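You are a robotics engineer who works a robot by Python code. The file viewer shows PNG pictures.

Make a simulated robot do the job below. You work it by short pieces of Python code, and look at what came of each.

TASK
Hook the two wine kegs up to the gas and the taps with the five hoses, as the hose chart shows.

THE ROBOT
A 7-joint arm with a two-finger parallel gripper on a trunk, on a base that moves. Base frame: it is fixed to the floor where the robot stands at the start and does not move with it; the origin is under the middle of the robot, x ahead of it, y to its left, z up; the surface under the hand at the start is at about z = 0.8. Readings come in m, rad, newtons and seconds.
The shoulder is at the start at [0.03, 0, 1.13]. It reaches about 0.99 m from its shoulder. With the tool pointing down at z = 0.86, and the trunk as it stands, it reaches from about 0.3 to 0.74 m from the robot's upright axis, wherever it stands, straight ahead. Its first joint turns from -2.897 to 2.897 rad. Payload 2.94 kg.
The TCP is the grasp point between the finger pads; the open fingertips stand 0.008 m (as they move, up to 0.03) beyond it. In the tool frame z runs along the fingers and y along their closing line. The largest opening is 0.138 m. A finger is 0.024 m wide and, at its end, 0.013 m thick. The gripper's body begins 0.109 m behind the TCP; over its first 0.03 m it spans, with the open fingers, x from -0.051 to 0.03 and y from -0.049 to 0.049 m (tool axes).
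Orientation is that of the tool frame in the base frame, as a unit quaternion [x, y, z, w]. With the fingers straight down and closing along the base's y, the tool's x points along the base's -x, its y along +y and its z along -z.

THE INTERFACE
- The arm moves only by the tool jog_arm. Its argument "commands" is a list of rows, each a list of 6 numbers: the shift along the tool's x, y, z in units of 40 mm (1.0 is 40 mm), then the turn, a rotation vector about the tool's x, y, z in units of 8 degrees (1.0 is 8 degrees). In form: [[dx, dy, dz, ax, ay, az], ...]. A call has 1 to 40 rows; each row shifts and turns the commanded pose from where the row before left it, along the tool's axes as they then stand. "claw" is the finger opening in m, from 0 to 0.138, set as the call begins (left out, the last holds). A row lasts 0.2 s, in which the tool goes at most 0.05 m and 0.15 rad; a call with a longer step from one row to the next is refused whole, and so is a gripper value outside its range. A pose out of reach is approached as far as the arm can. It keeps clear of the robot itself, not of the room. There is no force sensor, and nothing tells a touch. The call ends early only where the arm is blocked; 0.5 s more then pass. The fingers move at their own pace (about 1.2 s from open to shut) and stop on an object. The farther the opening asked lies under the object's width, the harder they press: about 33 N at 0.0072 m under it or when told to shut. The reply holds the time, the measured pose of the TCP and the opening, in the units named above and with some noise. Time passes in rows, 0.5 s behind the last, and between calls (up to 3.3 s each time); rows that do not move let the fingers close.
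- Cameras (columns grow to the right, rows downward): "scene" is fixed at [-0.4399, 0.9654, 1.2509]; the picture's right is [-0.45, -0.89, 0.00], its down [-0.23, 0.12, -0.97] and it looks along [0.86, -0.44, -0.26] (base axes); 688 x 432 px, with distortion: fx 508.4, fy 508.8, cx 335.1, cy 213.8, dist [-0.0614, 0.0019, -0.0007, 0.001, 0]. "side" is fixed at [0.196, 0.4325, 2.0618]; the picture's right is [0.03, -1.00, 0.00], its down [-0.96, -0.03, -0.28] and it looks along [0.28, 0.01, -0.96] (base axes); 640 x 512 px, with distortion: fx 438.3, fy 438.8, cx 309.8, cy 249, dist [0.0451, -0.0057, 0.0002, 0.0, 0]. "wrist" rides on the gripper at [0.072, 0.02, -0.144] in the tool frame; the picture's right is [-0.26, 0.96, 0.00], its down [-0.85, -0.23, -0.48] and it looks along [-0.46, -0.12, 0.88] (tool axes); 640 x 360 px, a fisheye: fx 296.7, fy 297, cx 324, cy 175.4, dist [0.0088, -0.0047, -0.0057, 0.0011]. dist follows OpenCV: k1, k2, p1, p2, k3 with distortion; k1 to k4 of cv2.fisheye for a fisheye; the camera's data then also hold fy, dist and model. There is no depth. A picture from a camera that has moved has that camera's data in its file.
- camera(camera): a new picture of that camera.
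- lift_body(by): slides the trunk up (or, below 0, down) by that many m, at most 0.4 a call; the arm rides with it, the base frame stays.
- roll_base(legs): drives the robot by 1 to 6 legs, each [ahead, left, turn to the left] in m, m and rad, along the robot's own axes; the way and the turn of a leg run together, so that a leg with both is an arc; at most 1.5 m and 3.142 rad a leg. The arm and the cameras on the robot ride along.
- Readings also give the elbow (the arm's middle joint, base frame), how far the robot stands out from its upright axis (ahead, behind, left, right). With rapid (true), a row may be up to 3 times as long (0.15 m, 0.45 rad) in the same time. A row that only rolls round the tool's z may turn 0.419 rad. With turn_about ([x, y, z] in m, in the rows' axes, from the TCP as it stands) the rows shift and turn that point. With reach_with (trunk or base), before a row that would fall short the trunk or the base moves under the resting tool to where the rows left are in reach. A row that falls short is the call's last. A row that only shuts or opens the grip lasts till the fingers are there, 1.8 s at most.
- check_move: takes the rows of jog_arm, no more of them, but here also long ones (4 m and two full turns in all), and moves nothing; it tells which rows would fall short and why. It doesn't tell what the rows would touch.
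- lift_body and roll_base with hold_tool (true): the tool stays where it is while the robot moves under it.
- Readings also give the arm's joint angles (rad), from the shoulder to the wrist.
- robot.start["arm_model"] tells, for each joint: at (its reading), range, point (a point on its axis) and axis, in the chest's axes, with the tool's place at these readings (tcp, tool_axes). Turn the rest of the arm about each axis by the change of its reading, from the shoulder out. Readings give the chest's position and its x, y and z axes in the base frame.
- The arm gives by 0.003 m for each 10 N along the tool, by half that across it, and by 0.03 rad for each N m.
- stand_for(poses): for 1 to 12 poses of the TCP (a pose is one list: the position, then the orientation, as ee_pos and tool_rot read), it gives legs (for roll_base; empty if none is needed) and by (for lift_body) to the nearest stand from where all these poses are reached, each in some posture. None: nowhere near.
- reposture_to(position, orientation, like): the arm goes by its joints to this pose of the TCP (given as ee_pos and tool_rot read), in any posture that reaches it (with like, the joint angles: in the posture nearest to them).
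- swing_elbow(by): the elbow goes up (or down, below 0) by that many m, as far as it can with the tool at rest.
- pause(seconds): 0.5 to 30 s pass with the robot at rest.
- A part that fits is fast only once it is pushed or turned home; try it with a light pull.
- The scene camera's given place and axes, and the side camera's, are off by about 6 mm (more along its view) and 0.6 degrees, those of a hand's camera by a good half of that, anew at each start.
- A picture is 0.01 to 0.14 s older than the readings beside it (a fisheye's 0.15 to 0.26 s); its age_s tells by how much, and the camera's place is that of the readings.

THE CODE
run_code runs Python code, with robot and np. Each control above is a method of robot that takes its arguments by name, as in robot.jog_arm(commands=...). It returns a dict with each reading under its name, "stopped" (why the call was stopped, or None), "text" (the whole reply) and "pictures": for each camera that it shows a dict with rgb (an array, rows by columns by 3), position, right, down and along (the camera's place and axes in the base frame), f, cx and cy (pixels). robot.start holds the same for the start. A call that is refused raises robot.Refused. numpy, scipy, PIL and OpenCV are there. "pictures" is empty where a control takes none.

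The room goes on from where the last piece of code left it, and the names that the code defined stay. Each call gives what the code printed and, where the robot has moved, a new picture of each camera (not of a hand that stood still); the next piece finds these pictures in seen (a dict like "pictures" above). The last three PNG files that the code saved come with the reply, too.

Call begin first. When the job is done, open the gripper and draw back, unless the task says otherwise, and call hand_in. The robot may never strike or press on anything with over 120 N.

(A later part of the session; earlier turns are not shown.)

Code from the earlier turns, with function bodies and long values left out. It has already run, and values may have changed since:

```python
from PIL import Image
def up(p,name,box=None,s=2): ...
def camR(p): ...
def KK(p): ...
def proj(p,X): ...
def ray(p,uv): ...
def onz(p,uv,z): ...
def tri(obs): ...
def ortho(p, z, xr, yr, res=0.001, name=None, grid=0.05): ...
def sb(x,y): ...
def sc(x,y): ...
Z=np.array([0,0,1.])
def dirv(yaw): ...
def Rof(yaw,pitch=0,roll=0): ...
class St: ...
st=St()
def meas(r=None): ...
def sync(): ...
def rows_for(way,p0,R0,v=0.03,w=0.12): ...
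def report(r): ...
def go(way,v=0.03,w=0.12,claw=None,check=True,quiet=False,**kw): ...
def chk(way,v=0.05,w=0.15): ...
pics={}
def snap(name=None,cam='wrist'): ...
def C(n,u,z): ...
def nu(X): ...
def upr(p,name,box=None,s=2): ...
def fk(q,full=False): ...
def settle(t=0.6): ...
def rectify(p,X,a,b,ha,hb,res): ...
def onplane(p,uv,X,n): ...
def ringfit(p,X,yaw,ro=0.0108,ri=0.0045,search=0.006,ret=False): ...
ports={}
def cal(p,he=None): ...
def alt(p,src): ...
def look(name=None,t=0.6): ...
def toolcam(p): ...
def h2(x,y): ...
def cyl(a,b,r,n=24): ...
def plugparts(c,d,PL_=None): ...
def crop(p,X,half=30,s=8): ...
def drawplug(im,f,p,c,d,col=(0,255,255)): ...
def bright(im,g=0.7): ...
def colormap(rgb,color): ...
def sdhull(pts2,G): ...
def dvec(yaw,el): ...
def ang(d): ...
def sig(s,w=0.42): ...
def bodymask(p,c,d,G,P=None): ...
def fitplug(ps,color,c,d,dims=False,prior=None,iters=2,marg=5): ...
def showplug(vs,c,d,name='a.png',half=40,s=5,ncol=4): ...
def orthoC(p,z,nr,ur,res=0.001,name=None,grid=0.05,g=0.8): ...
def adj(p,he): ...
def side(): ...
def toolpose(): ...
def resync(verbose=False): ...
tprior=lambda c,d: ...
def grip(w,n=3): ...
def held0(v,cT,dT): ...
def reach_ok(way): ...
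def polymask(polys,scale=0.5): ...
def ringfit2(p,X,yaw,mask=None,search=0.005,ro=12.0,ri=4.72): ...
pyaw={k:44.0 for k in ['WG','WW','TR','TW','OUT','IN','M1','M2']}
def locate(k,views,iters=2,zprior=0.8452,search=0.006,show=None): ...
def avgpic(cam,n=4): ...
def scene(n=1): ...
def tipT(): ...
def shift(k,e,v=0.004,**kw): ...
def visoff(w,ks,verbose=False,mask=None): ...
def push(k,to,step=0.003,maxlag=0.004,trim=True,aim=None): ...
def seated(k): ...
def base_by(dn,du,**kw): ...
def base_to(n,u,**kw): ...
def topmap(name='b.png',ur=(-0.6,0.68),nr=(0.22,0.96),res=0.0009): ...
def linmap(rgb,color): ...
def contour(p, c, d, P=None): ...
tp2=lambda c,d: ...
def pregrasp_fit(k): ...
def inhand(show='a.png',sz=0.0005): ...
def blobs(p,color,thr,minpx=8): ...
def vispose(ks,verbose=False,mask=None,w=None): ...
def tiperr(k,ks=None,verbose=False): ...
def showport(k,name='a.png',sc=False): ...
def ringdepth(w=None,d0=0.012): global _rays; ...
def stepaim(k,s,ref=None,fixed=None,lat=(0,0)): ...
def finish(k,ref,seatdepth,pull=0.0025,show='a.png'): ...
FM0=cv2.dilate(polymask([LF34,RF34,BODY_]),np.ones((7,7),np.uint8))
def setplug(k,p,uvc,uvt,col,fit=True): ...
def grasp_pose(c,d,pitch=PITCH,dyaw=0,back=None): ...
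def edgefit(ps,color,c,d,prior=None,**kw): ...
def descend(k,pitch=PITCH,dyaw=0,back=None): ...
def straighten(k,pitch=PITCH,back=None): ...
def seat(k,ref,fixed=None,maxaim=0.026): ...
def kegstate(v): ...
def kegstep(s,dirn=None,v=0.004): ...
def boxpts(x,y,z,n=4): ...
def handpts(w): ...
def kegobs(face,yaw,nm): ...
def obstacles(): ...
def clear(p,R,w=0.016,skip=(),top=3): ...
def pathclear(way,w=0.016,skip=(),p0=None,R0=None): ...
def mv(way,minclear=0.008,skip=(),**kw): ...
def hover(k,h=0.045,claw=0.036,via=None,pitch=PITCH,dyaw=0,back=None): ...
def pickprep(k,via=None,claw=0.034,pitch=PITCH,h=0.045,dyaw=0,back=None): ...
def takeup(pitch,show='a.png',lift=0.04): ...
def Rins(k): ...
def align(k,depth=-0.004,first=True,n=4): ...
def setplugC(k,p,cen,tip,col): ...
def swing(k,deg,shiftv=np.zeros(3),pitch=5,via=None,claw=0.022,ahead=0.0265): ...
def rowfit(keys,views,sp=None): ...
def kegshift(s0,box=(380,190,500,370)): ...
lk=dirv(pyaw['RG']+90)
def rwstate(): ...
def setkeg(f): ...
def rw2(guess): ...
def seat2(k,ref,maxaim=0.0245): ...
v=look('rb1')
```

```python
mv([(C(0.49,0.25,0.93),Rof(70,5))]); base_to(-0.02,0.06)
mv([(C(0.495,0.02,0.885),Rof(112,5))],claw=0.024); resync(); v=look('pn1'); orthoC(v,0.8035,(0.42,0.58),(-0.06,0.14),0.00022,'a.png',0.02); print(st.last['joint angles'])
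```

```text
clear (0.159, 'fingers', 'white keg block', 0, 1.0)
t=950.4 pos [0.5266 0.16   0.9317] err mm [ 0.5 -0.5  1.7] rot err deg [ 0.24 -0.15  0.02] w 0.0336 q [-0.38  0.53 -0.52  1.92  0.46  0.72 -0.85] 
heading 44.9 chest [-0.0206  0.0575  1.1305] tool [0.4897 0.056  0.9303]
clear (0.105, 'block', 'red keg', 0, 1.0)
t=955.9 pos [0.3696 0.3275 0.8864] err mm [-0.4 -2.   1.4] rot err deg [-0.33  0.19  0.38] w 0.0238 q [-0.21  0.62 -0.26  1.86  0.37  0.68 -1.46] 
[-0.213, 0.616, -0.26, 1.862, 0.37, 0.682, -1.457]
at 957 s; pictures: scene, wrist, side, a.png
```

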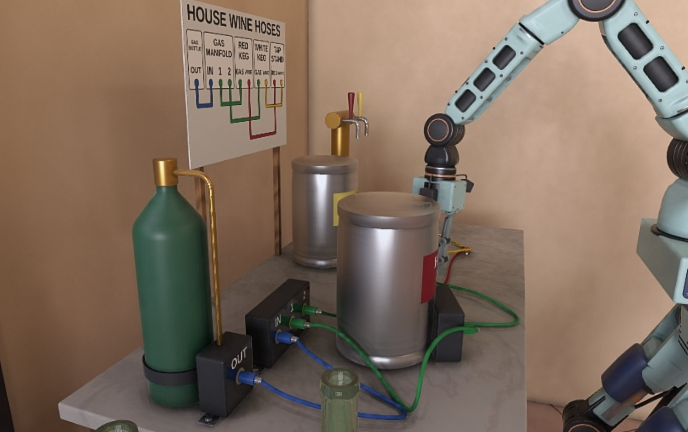

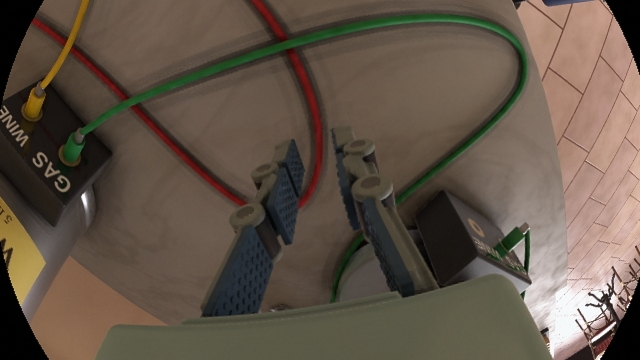

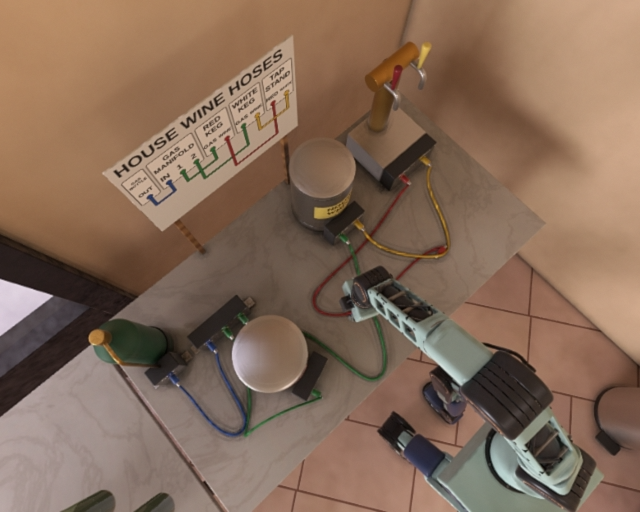

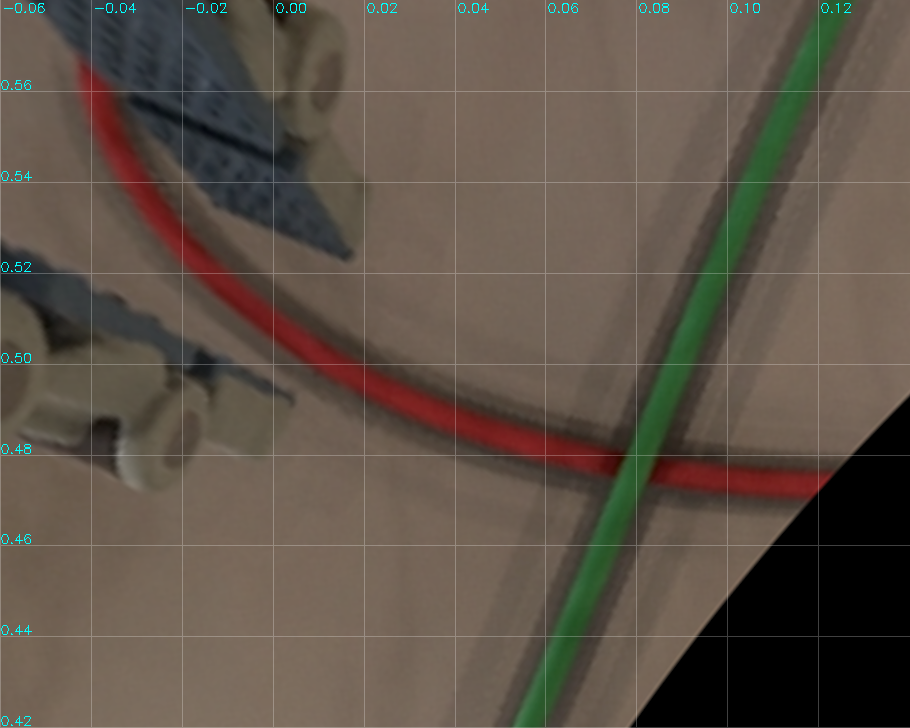

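```python
def pinchpose(n,u,yaw,pitch=4): return grasp_pose(C(n,u,0.8083),dirv(yaw),pitch,0,0.0)
p,R=pinchpose(0.4845,0.050,118); mv([(p+Z*0.015,R),(p,R)],v=0.008); print(nu(meas()[0]),nu(p)); grip(0.0)
assert st.last['gripper_width']>0.002
way=[(p+Z*0.005,R)]+[(q+Z*0.006,Q) for q,Q in [pinchpose(0.51,0.012,106),pinchpose(0.58,-0.03,88),pinchpose(0.66,-0.055,76)]]
mv(way,v=0.008,w=0.08); print(st.last['gripper_width']); topmap('b.png',(-0.3,0.66),(0.26,0.86),0.0009)
```

```text
clear (0.115, 'block', 'red keg', 0, 0.25)
t=959.0 pos [0.3849 0.3014 0.8305] err mm [0.9 2.2 0.1] rot err deg [ 0.14 -0.2  -0.17] w 0.0238 q [-0.13  0.72 -0.22  1.89  0.4   0.56 -1.64] 
[0.4862 0.0506 0.8305] [0.4841 0.0515 0.8304]
width 0.0067 None
clear (0.043, 'body', 'red keg', 3, 0.17)
t=967.7 pos [0.436  0.4964 0.8347] err mm [-0.2 -0.1 -1.7] rot err deg [-0.03 -0.24 -0.16] w 0.0052 q [-0.36  1.11 -0.44  1.1   0.52  0.97 -0.66] 
0.0052
at 968 s; pictures: scene, wrist, side, b.png
```

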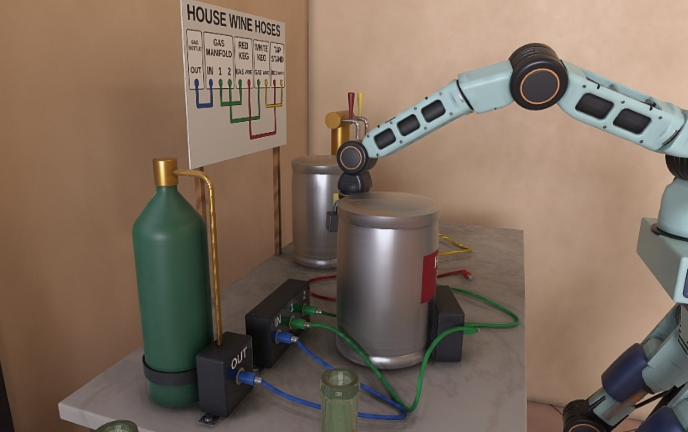

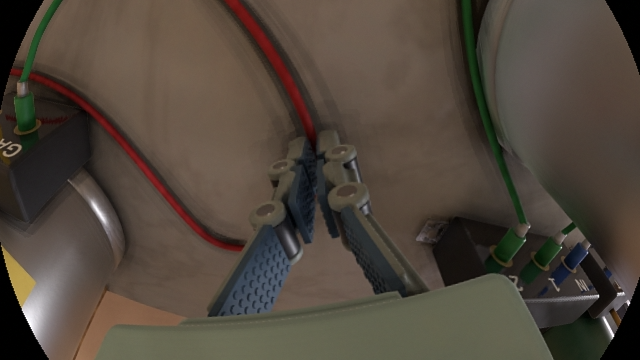

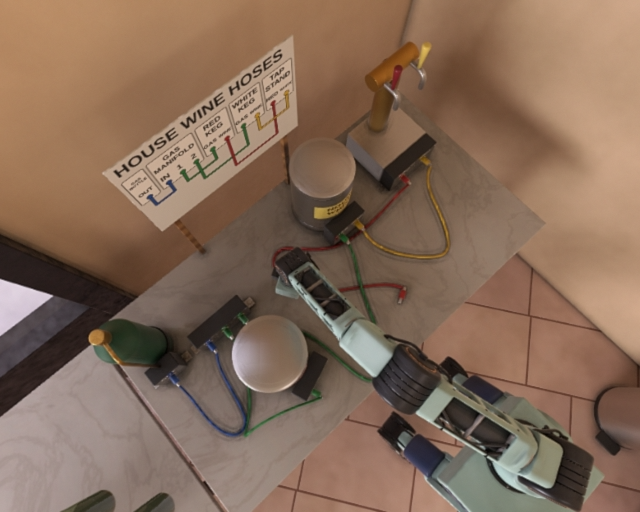

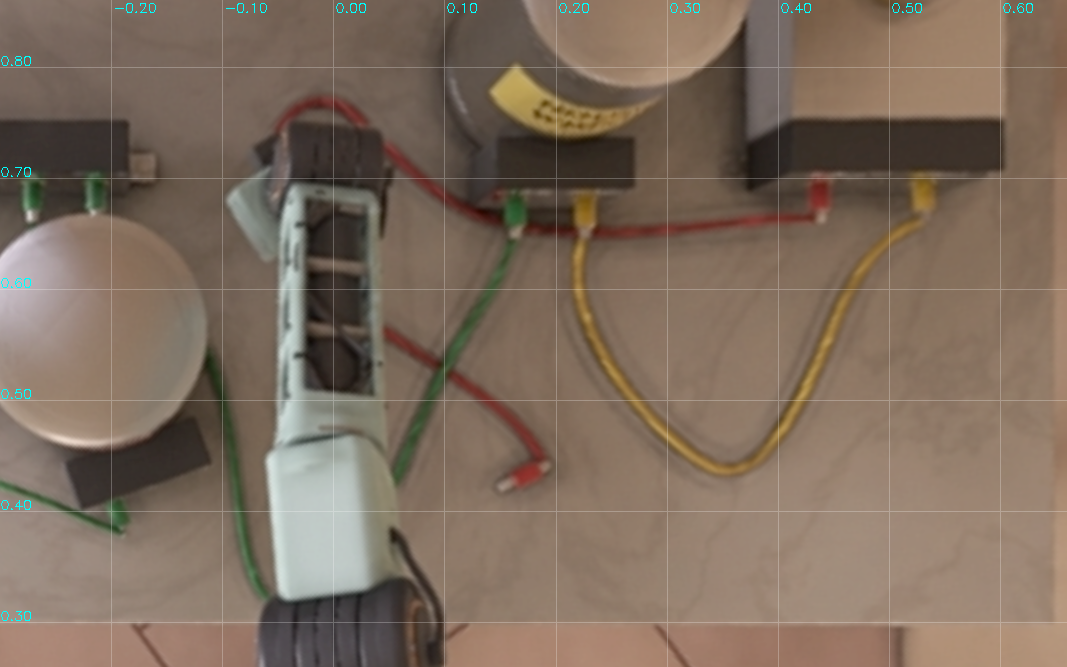

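```python
go((st.p-Z*0.0055,None),v=0.005,quiet=True); grip(0.024); go((st.p+Z*0.05,None),v=0.015,quiet=True)
mv([(C(0.56,0.05,0.885),Rof(100,4))]); resync(); v=look('pn2'); orthoC(v,0.8035,(0.46,0.66),(-0.04,0.18),0.00025,'a.png',0.02)
```

```text
width 0.0244 None
clear (0.061, 'fingers', 'red keg', 0, 0.1)
t=976.8 pos [0.4364 0.3532 0.8841] err mm [-1.2  0.2 -0.9] rot err deg [ 0.16 -0.09  0.06] w 0.0244 q [-0.22  0.76 -0.36  1.62  0.43  0.8  -1.3 ]
at 978 s; pictures: scene, wrist, side, a.png
```

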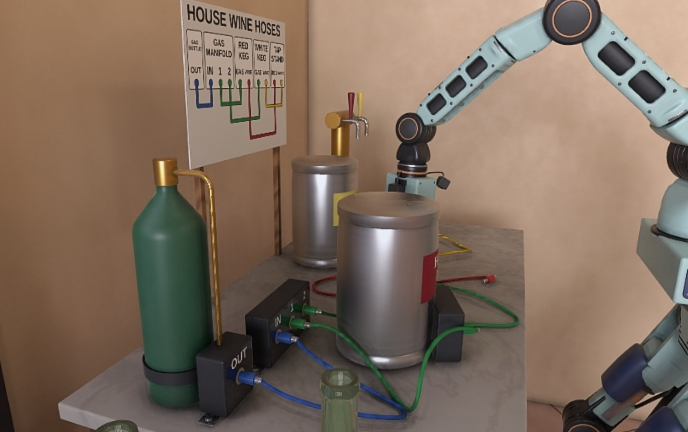

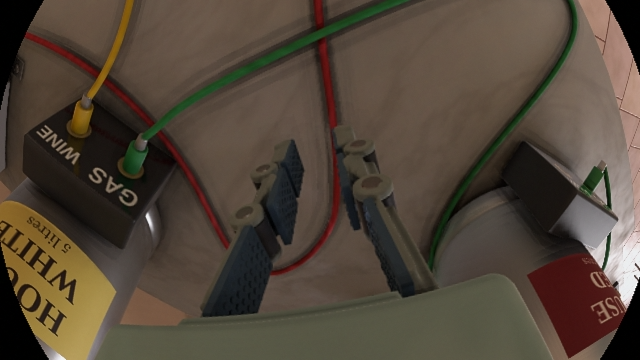

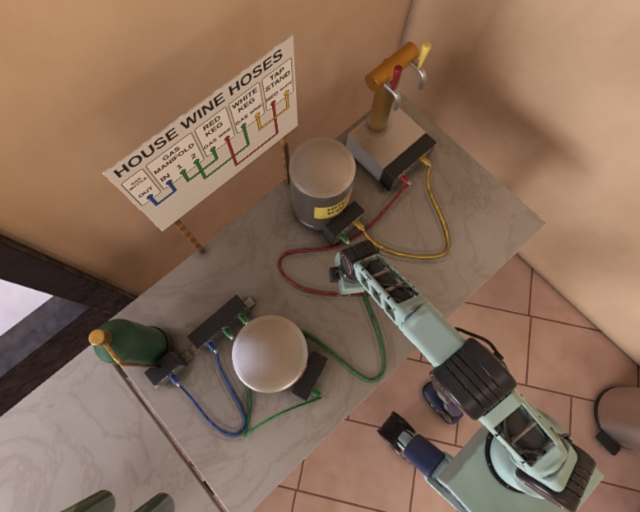

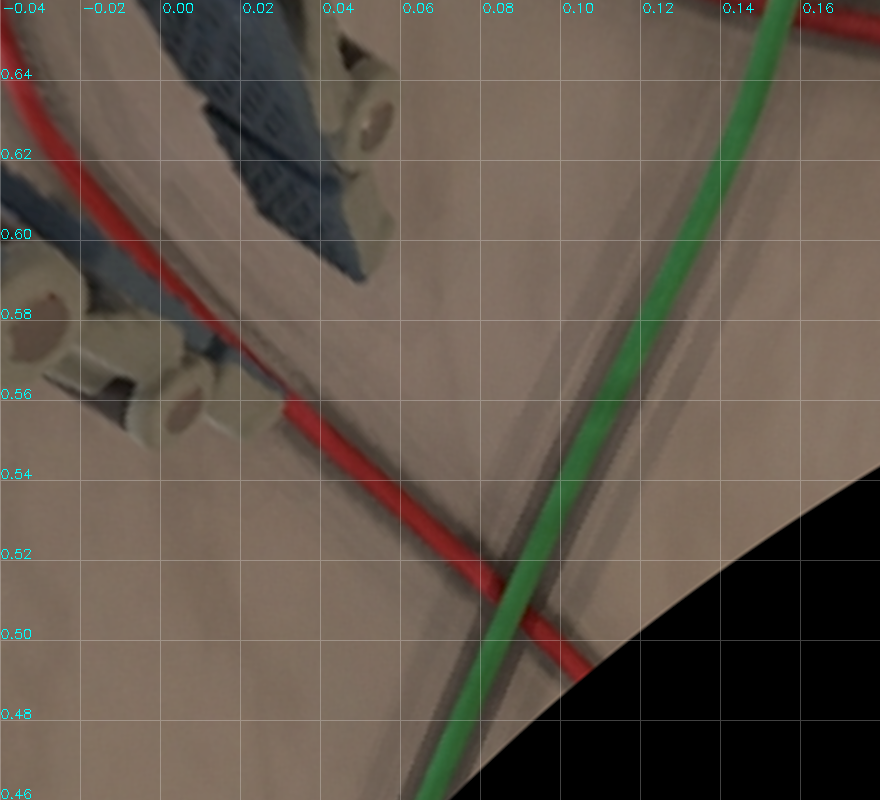

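```python
s=scene(2); print('RB',nu(onz(s,(490,279),0.808)))
p,R=pinchpose(0.536,0.057,92); mv([(p+Z*0.015,R),(p,R)],v=0.008); print(nu(meas()[0]),nu(p)); grip(0.0)
assert st.last['gripper_width']>0.002
q1,Q1=pinchpose(0.57,0.02,90,10); q2,Q2=pinchpose(0.61,-0.025,88,18)
mv([(p+Z*0.005,R),(q1+Z*0.03,Q1),(q2+Z*0.09,Q2)],v=0.008,w=0.08); print(st.last['gripper_width']); topmap('b.png',(-0.3,0.66),(0.26,0.9),0.0009); up(scene(2),'a.png',(280,200,540,360),4)
```

```text
RB [0.3766 0.1537 0.808 ]
clear (0.104, 'fingers', 'white keg block', 0, 0.25)
t=979.9 pos [0.4235 0.3295 0.8308] err mm [-1.7 -0.3  0.4] rot err deg [-0.02 -0.31 -0.15] w 0.0244 q [-0.22  0.81 -0.35  1.73  0.51  0.65 -1.25] 
[0.5335 0.0572 0.8308] [0.535  0.0582 0.8304]
width 0.005 None
clear (0.074, 'body', 'red keg', 2, 1.0)
t=985.8 pos [0.4207 0.4335 0.9222] err mm [-0.5 -0.5  0.3] rot err deg [ 0.23 -0.18  0.  ] w 0.0043 q [-0.21  0.69 -0.28  1.63  0.63  0.69 -1.19] 
0.0043
at 986 s; pictures: scene, wrist, side, b.png, a.png
```

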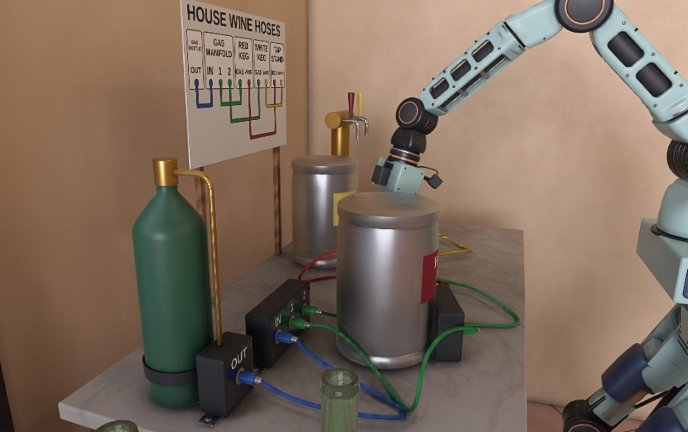

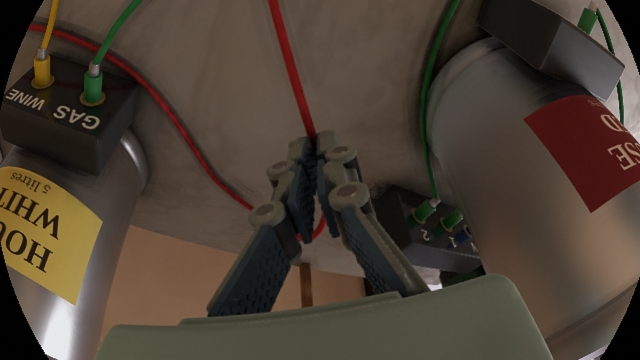

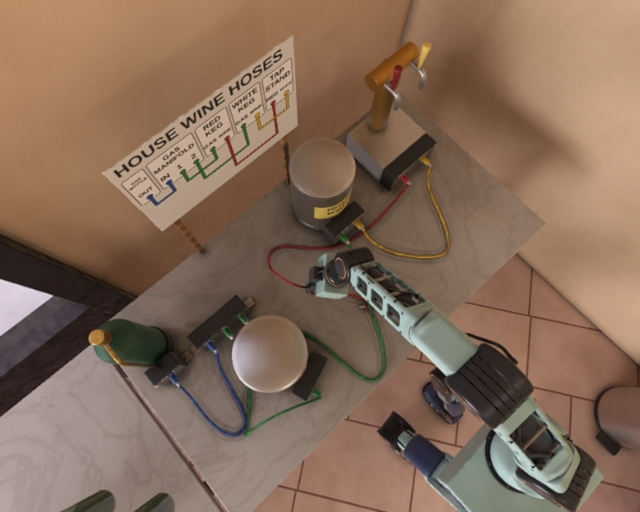

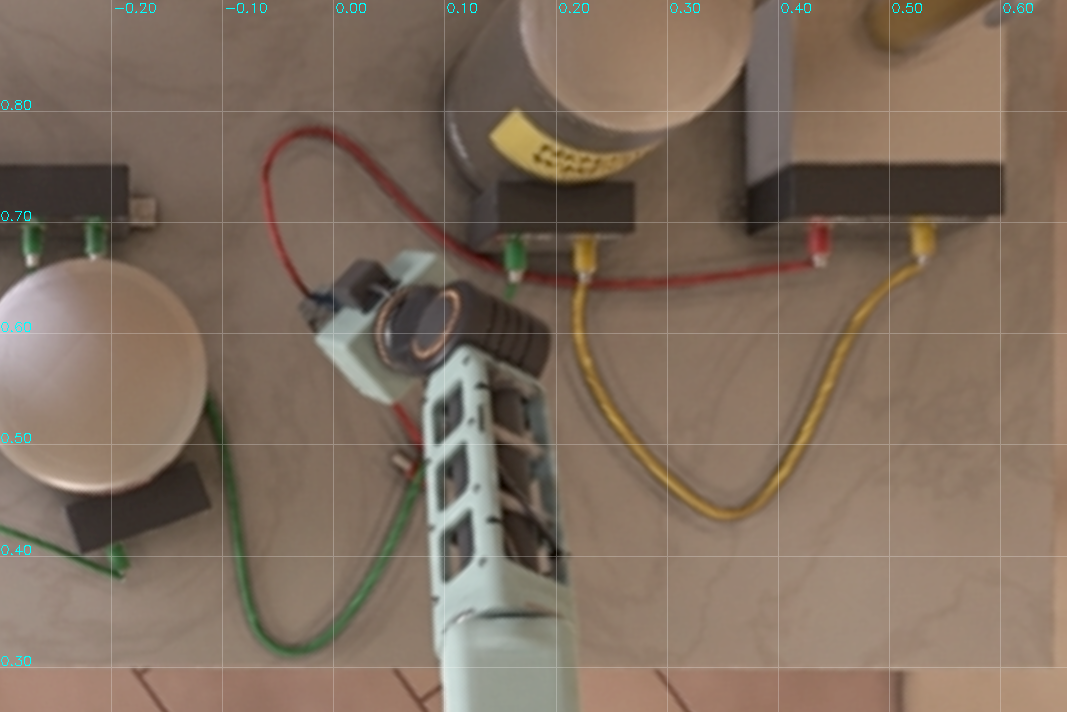

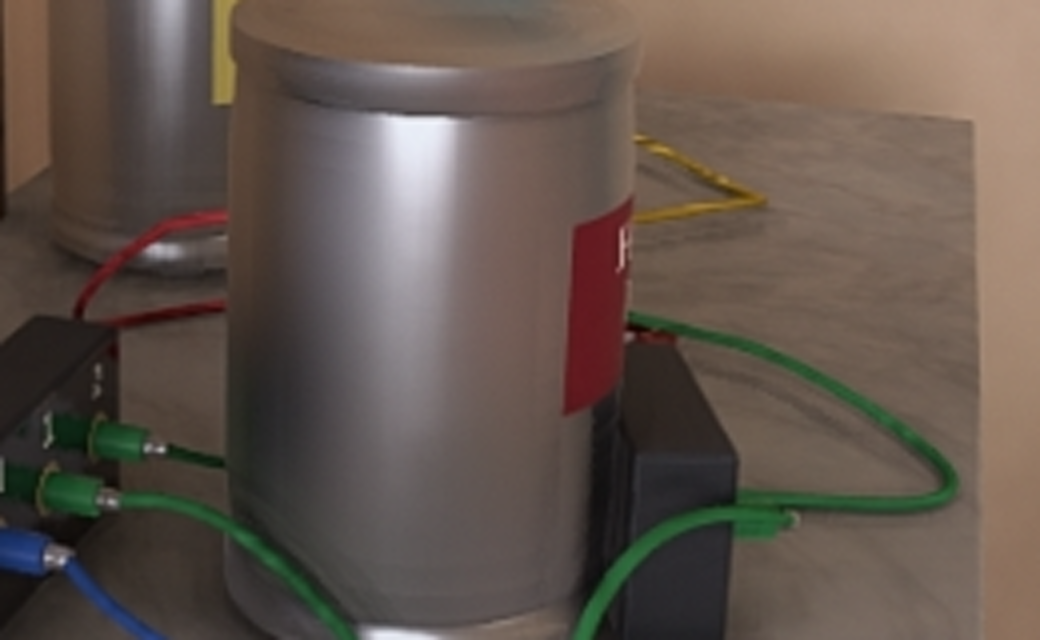

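```python
q3,Q3=pinchpose(0.62,-0.04,86,24); q4,Q4=pinchpose(0.60,-0.03,86,28)
mv([(q3+Z*0.17,Q3),(q4+Z*0.26,Q4)],v=0.008,w=0.08); print(st.last['gripper_width']); settle(1.0); topmap('b.png',(-0.3,0.66),(0.26,0.9),0.0009); up(scene(2),'a.png',(280,130,540,360),4)
```

```text
clear (0.072, 'body', 'red keg', 0, 0.33)
t=991.0 pos [0.4087 0.4253 1.0923] err mm [-1.2 -0.4  0.5] rot err deg [-0.    0.04 -0.17] w 0.0043 q [-0.21  0.37 -0.31  1.68  0.61  0.84 -1.13] 
0.0043
at 992 s; pictures: scene, wrist, side, b.png, a.png
```

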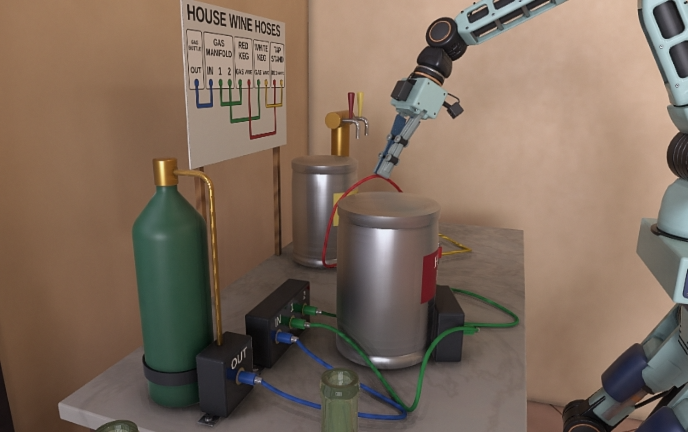

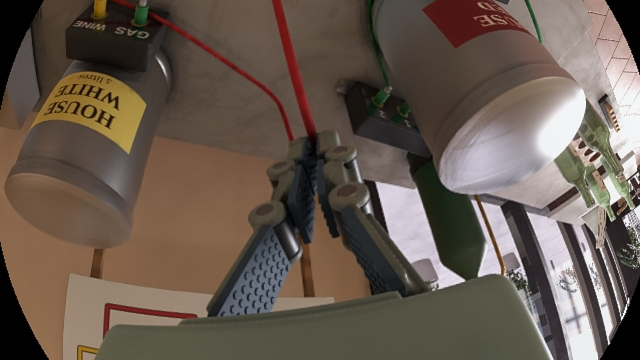

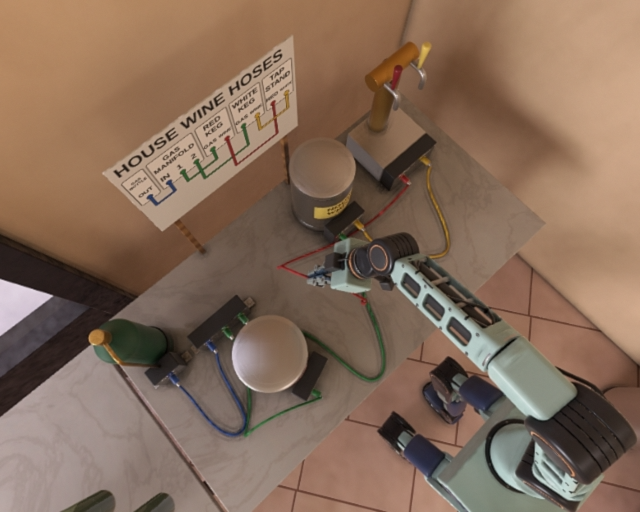

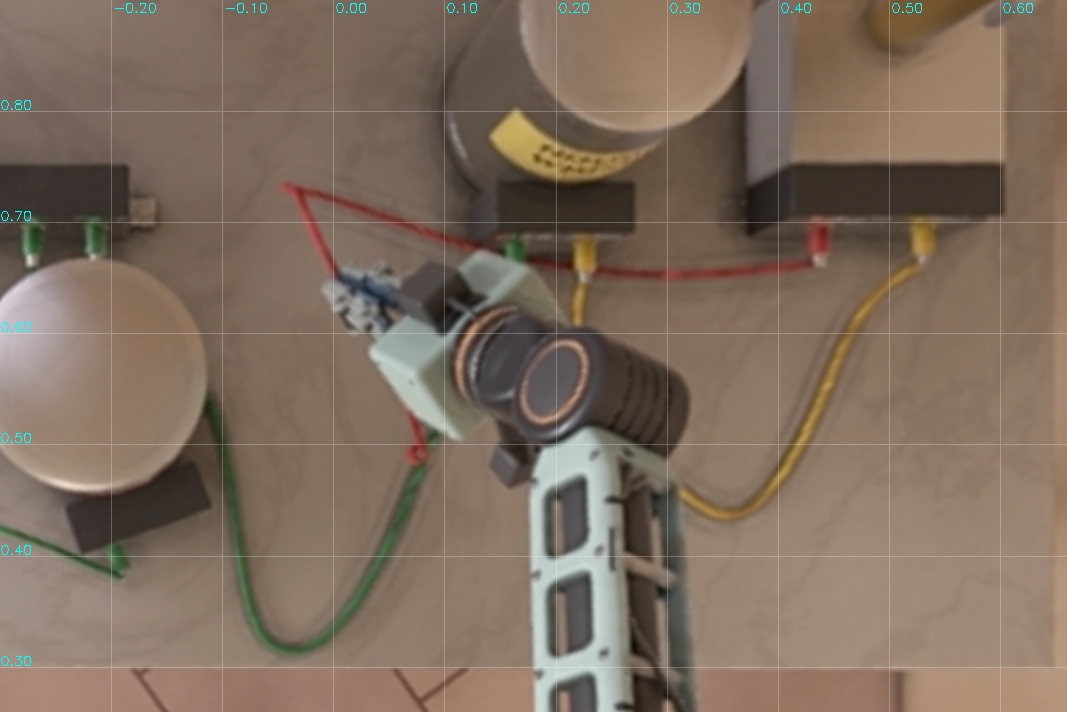

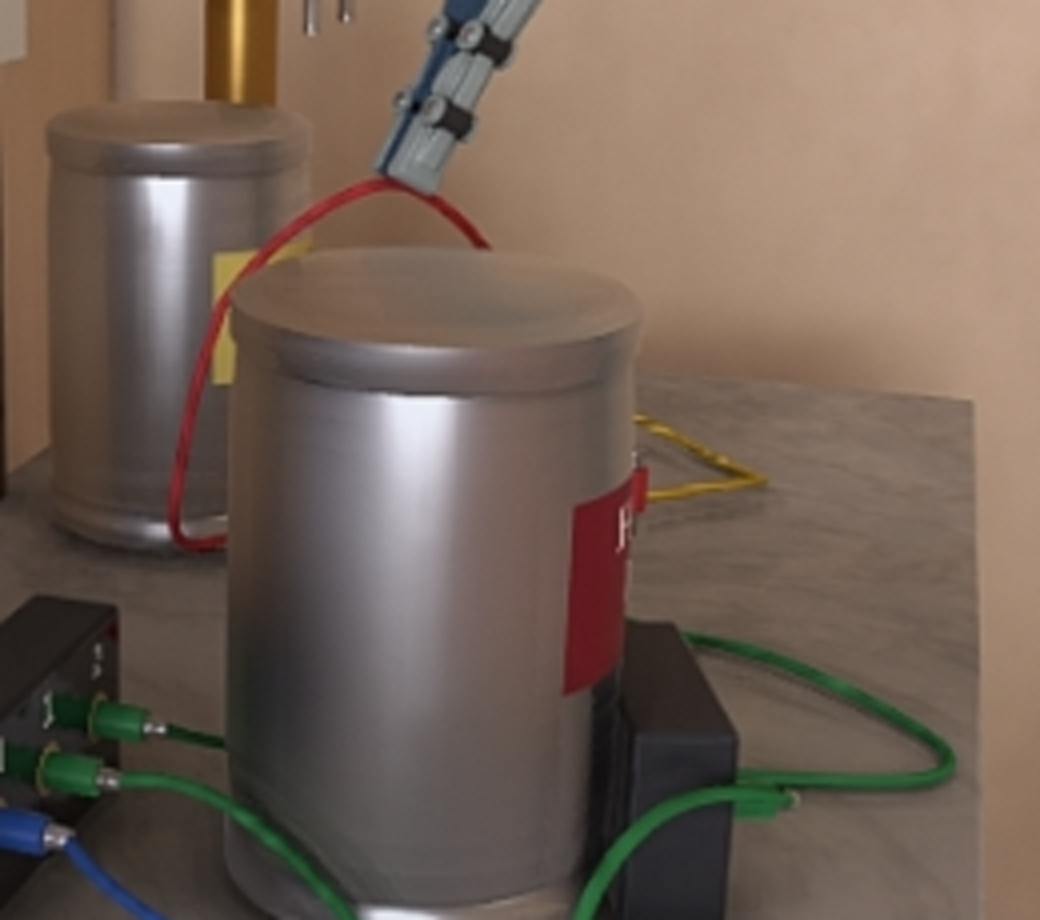

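```python
W=[(0.48,0.10,88,28,0.255),(0.48,0.10,88,28,0.195),(0.515,0.065,88,24,0.15),(0.545,0.04,88,16,0.08),(0.562,0.027,90,4,0.004)]
way=[(pinchpose(n,u,y,pt)[0]+Z*h,pinchpose(n,u,y,pt)[1]) for n,u,y,pt,h in W]
mv(way[:1],v=0.012,w=0.08); settle(1.5); mv(way[1:],v=0.009,w=0.08); print(st.last['gripper_width']); grip(0.026); go((st.p+Z*0.06,None),v=0.015,quiet=True)
mv([(C(0.45,0.10,0.93),Rof(70,3))]); resync(); v=look('rb2'); orthoC(v,0.8083,(0.3,0.52),(0.02,0.3),0.0003,'a.png',0.02); topmap('b.png',(-0.3,0.66),(0.26,0.9),0.0009)
```

```text
clear (0.093, 'fingers', 'red keg', 0, 0.08)
t=995.8 pos [0.4129 0.2483 1.0877] err mm [-1.4 -0.5  0.9] rot err deg [-0.01  0.04 -0.16] w 0.0043 q [ 0.03  0.13 -0.39  2.    0.64  0.91 -1.52] 
clear (0.101, 'body', 'red keg', 3, 1.0)
t=1005.1 pos [0.424  0.3709 0.834 ] err mm [ 1.   1.5 -0.4] rot err deg [ 0.05 -0.32 -0.01] w 0.0043 q [-0.32  0.87 -0.44  1.62  0.58  0.73 -1.2 ] 
0.0043
width 0.026 None
clear (0.108, 'body', 'red keg', 0, 0.1)
t=1009.3 pos [0.3919 0.2386 0.9317] err mm [-1.3 -2.1  1.7] rot err deg [ 0.33 -0.27  0.11] w 0.026 q [-0.41  0.49 -0.65  2.03  0.5   0.73 -0.99]
at 1010 s; pictures: scene, wrist, side, a.png, b.png
```

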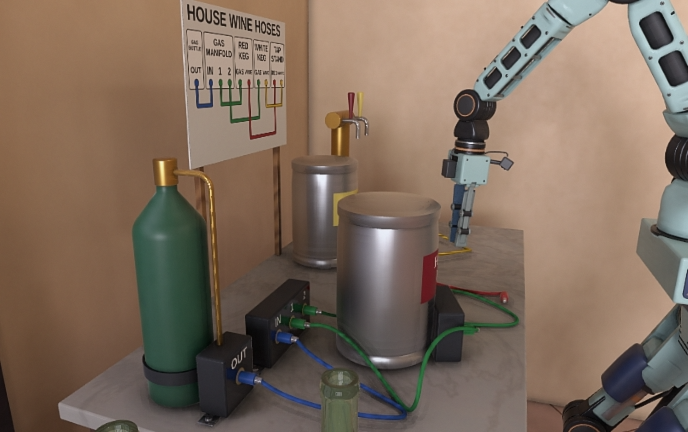

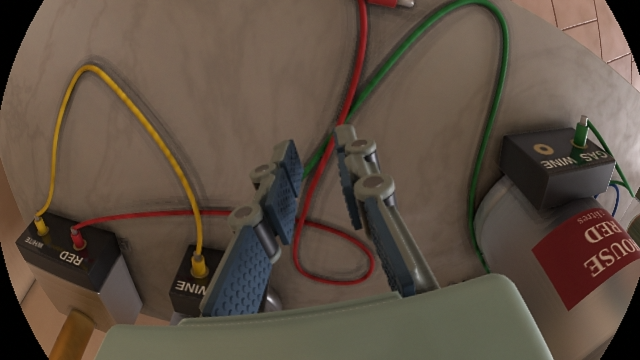

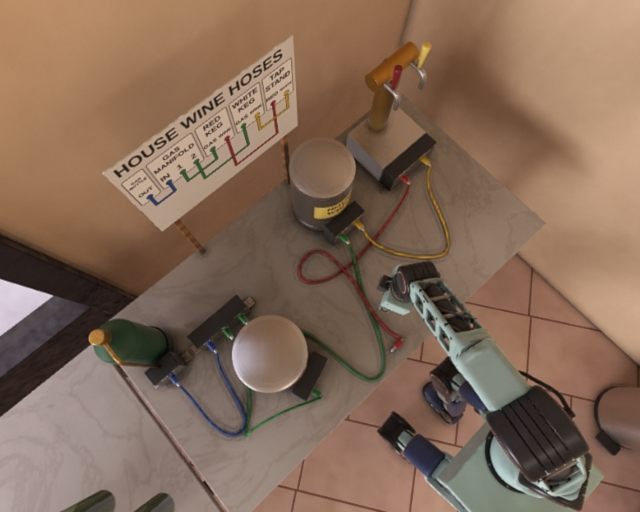

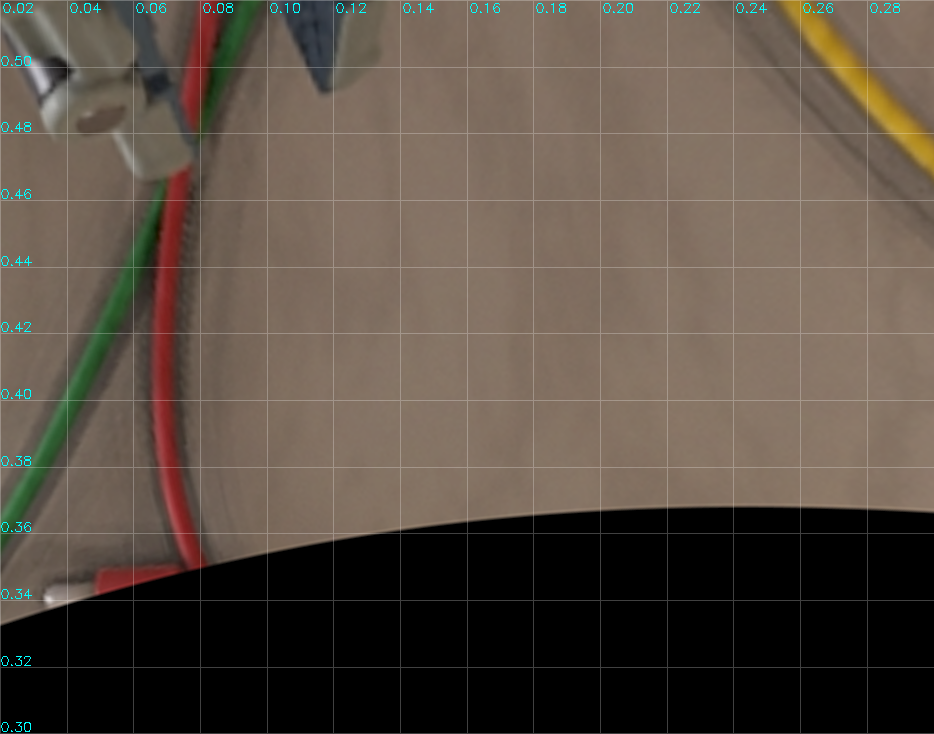

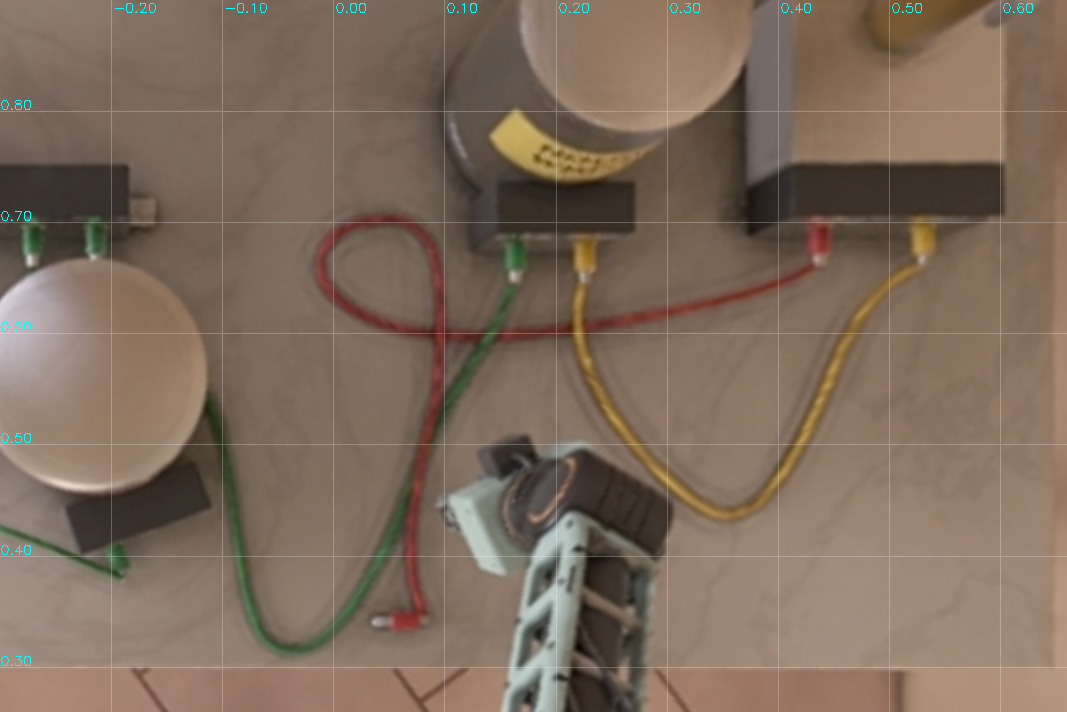

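```python
base_to(-0.13,0.03,hold_tool=True)
print(nu(ports['RW']))
mv([(C(0.40,-0.06,0.93),Rof(63,13)),(C(0.385,-0.065,0.885),Rof(63,13))],claw=0.034); resync(); look('rwv0')
mv([(C(0.385,-0.10,0.90),Rof(63,13))],quiet=True); look('rwv1')
mv([(C(0.39,-0.135,0.905),Rof(63,13))],quiet=True); look('rwv2')
mv([(C(0.385,-0.13,0.88),Rof(63,13))],quiet=True); look('rwv3')
for i in range(4):
    p=pics['rwv%d'%i]; r=ringfit2(p,ports['RW'],pyaw['RW'],FM0,0.007); print(i,None if r is None else (np.round(r['off'],1).tolist(),round(float(r['q']),3),round(float(r['vis']),2)))
Image.fromarray(np.vstack([np.hstack([pics['rwv0']['rgb'],pics['rwv1']['rgb']]),np.hstack([pics['rwv2']['rgb'],pics['rwv3']['rgb']])])).save('a.png')
```

```text
heading 45.2 chest [-0.1294  0.0327  1.13  ] tool [0.4514 0.099  0.933 ]
[ 0.4351 -0.1419  0.8452]
clear (0.045, 'fingers', 'red keg block', 1, 0.25)
t=1017.0 pos [0.2306 0.3158 0.8838] err mm [-1.2  1.6 -1.2] rot err deg [0.14 0.14 0.27] w 0.0336 q [-0.56  0.59 -0.49  2.03  0.73  0.45 -0.78] 
0 ([-1.2, 1.9], 0.138, 0.55)
1 None
2 ([-0.0, 3.2], 0.059, 0.98)
3 ([0.6, 2.4], 0.059, 0.84)
at 1022 s; pictures: scene, wrist, side, a.png
```

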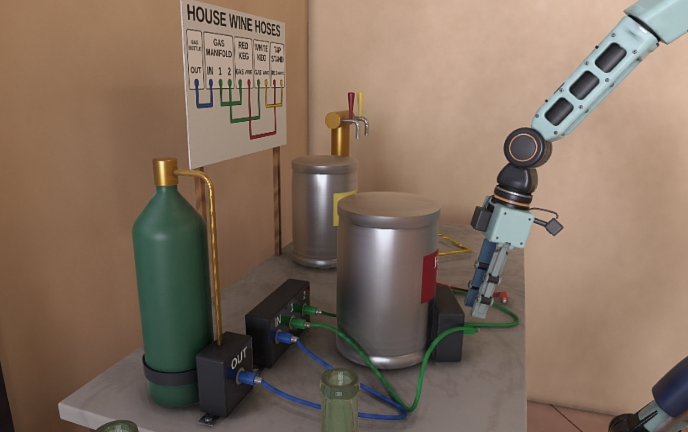

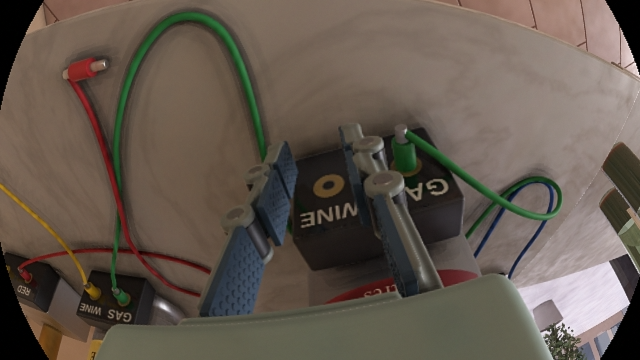

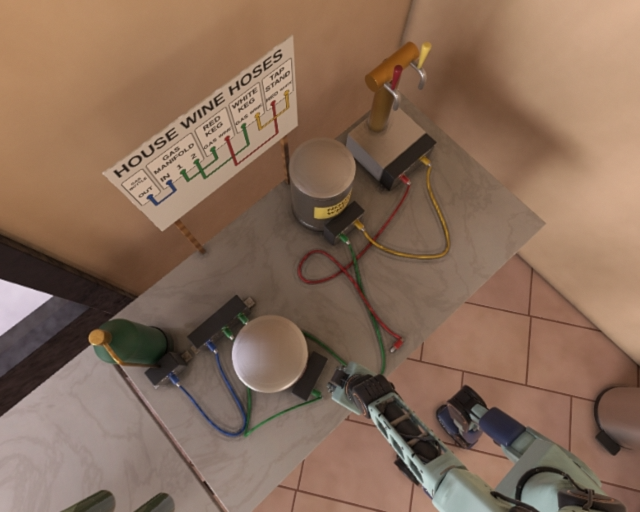

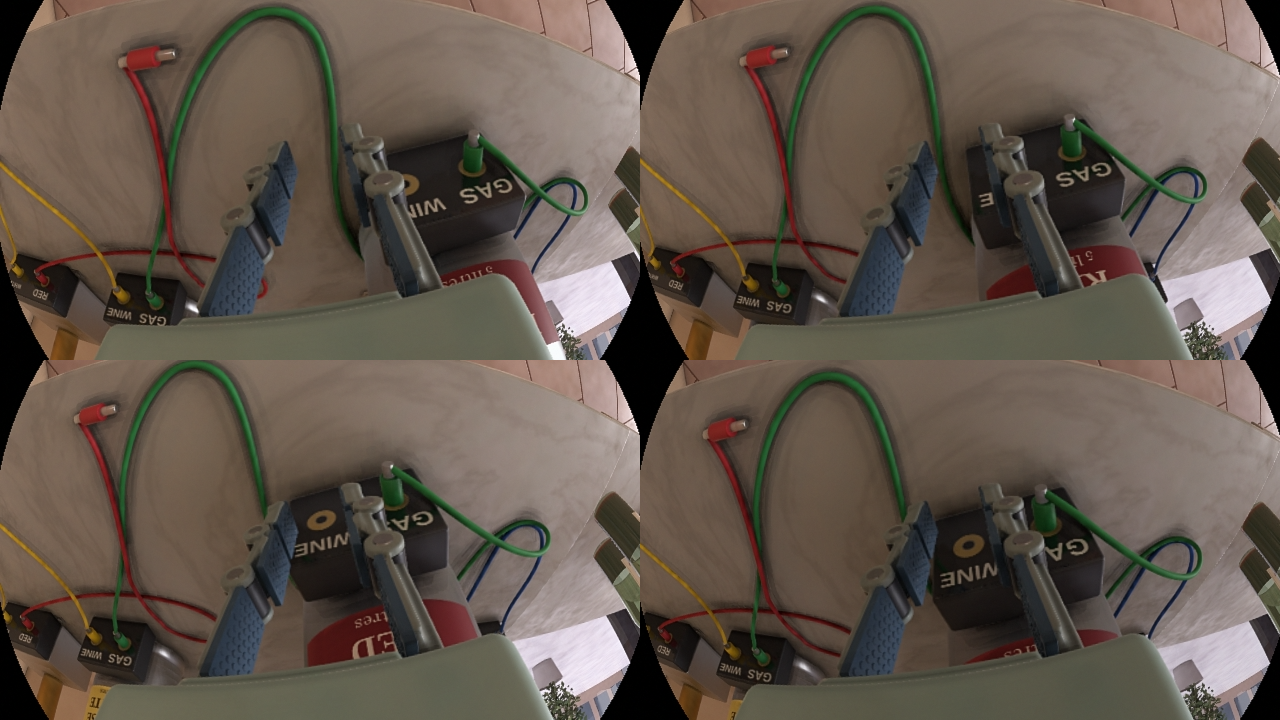

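```python
mv([(C(0.375,-0.122,0.875),Rof(63,13))],quiet=True); look('rwv4')
mv([(C(0.385,-0.03,0.885),Rof(63,13))],quiet=True); look('rwv5')
Xs=[]
for i in (2,3,4,5):
    p=pics['rwv%d'%i]; r=ringfit2(p,ports['RW'],pyaw['RW'],FM0,0.007)
    if r and r['q']<0.1 and r['vis']>0.6: Xs.append(onz(p,r['uv'],0.8452)); print(i,nu(Xs[-1]),round(float(r['vis']),2))
ports['RW']=np.mean(Xs,0); ports['RG']=ports['RW']+lk*0.06; print(nu(ports['RW']),nu(ports['RG']))
way=[(C(0.37,0.03,0.90),Rof(110,10)),(C(0.335,0.05,0.89),Rof(160,13))]
mv(way,claw=0.036); resync(); v=look('rb3'); orthoC(v,0.8083,(0.28,0.42),(-0.01,0.15),0.0002,'a.png',0.02)
```

```text
2 [ 0.4327 -0.1416  0.8452] 0.98
3 [ 0.4331 -0.141   0.8452] 0.84
4 [ 0.4337 -0.1404  0.8452] 0.6
5 [ 0.4334 -0.1414  0.8452] 1.0
[ 0.4332 -0.1411  0.8452] [ 0.4136 -0.1978  0.8452]
clear (0.076, 'fingers', 'red keg block', 0, 0.09)
t=1028.5 pos [0.2772 0.1934 0.8919] err mm [ 1.5 -3.3  1.9] rot err deg [-0.08  0.08 -0.16] w 0.0356 q [ 0.1   0.58 -0.11  1.91  0.34  0.82 -2.45]
at 1030 s; pictures: scene, wrist, side, a.png
```

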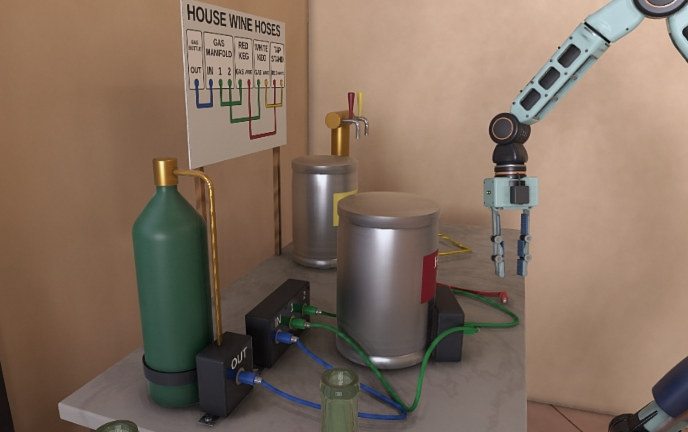

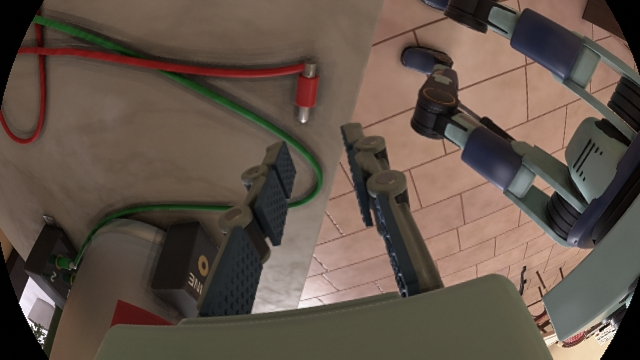

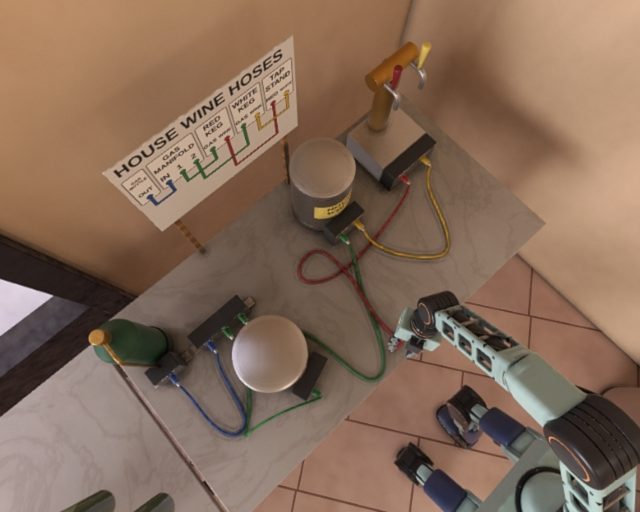

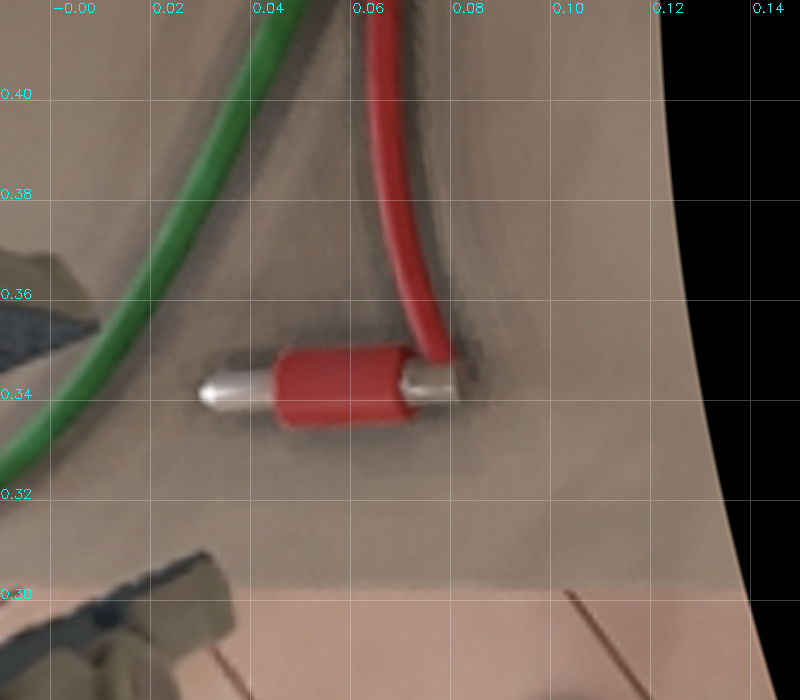

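```python
setplugC('RB',pics['rb3'],(0.3428,0.0595),(0.3412,0.032),'red')
pickprep('RB',claw=0.036,pitch=13,dyaw=28,back=0.003)
```

```text
RB [0.343  0.0603 0.808 ] [137.1  -2.8] 0.24
clear (0.159, 'fingers', 'red keg block', 0, 0.5)
t=1030.2 pos [0.2938 0.1907 0.8752] err mm [-2.9 -2.  -1.4] rot err deg [-0.1  -0.24  0.11] w 0.0356 q [ 0.13  0.64 -0.1   1.86  0.3   0.82 -2.53] 
RB moved [-0.8 -1.2  0. ] [137.  -1.] was [137.1  -2.8] 0.252
clear [(0.162, 'fingers', 'red keg block'), (0.17, 'body', 'red keg block'), (0.188, 'block', 'red keg block')]
t=1033.1 pos [0.2975 0.1908 0.8323] err mm [ 2.2 -2.3  0.7] rot err deg [0.09 0.31 0.21] w 0.0356 q [ 0.14  0.74 -0.09  1.84  0.34  0.76 -2.57] 
pre-grasp in tool [-0.0033  0.0025  0.0266] [-0.8562 -0.4653  0.2243] pitch 14.7 rms 0.28
at 1034 s; pictures: scene, wrist, side, a.png
```

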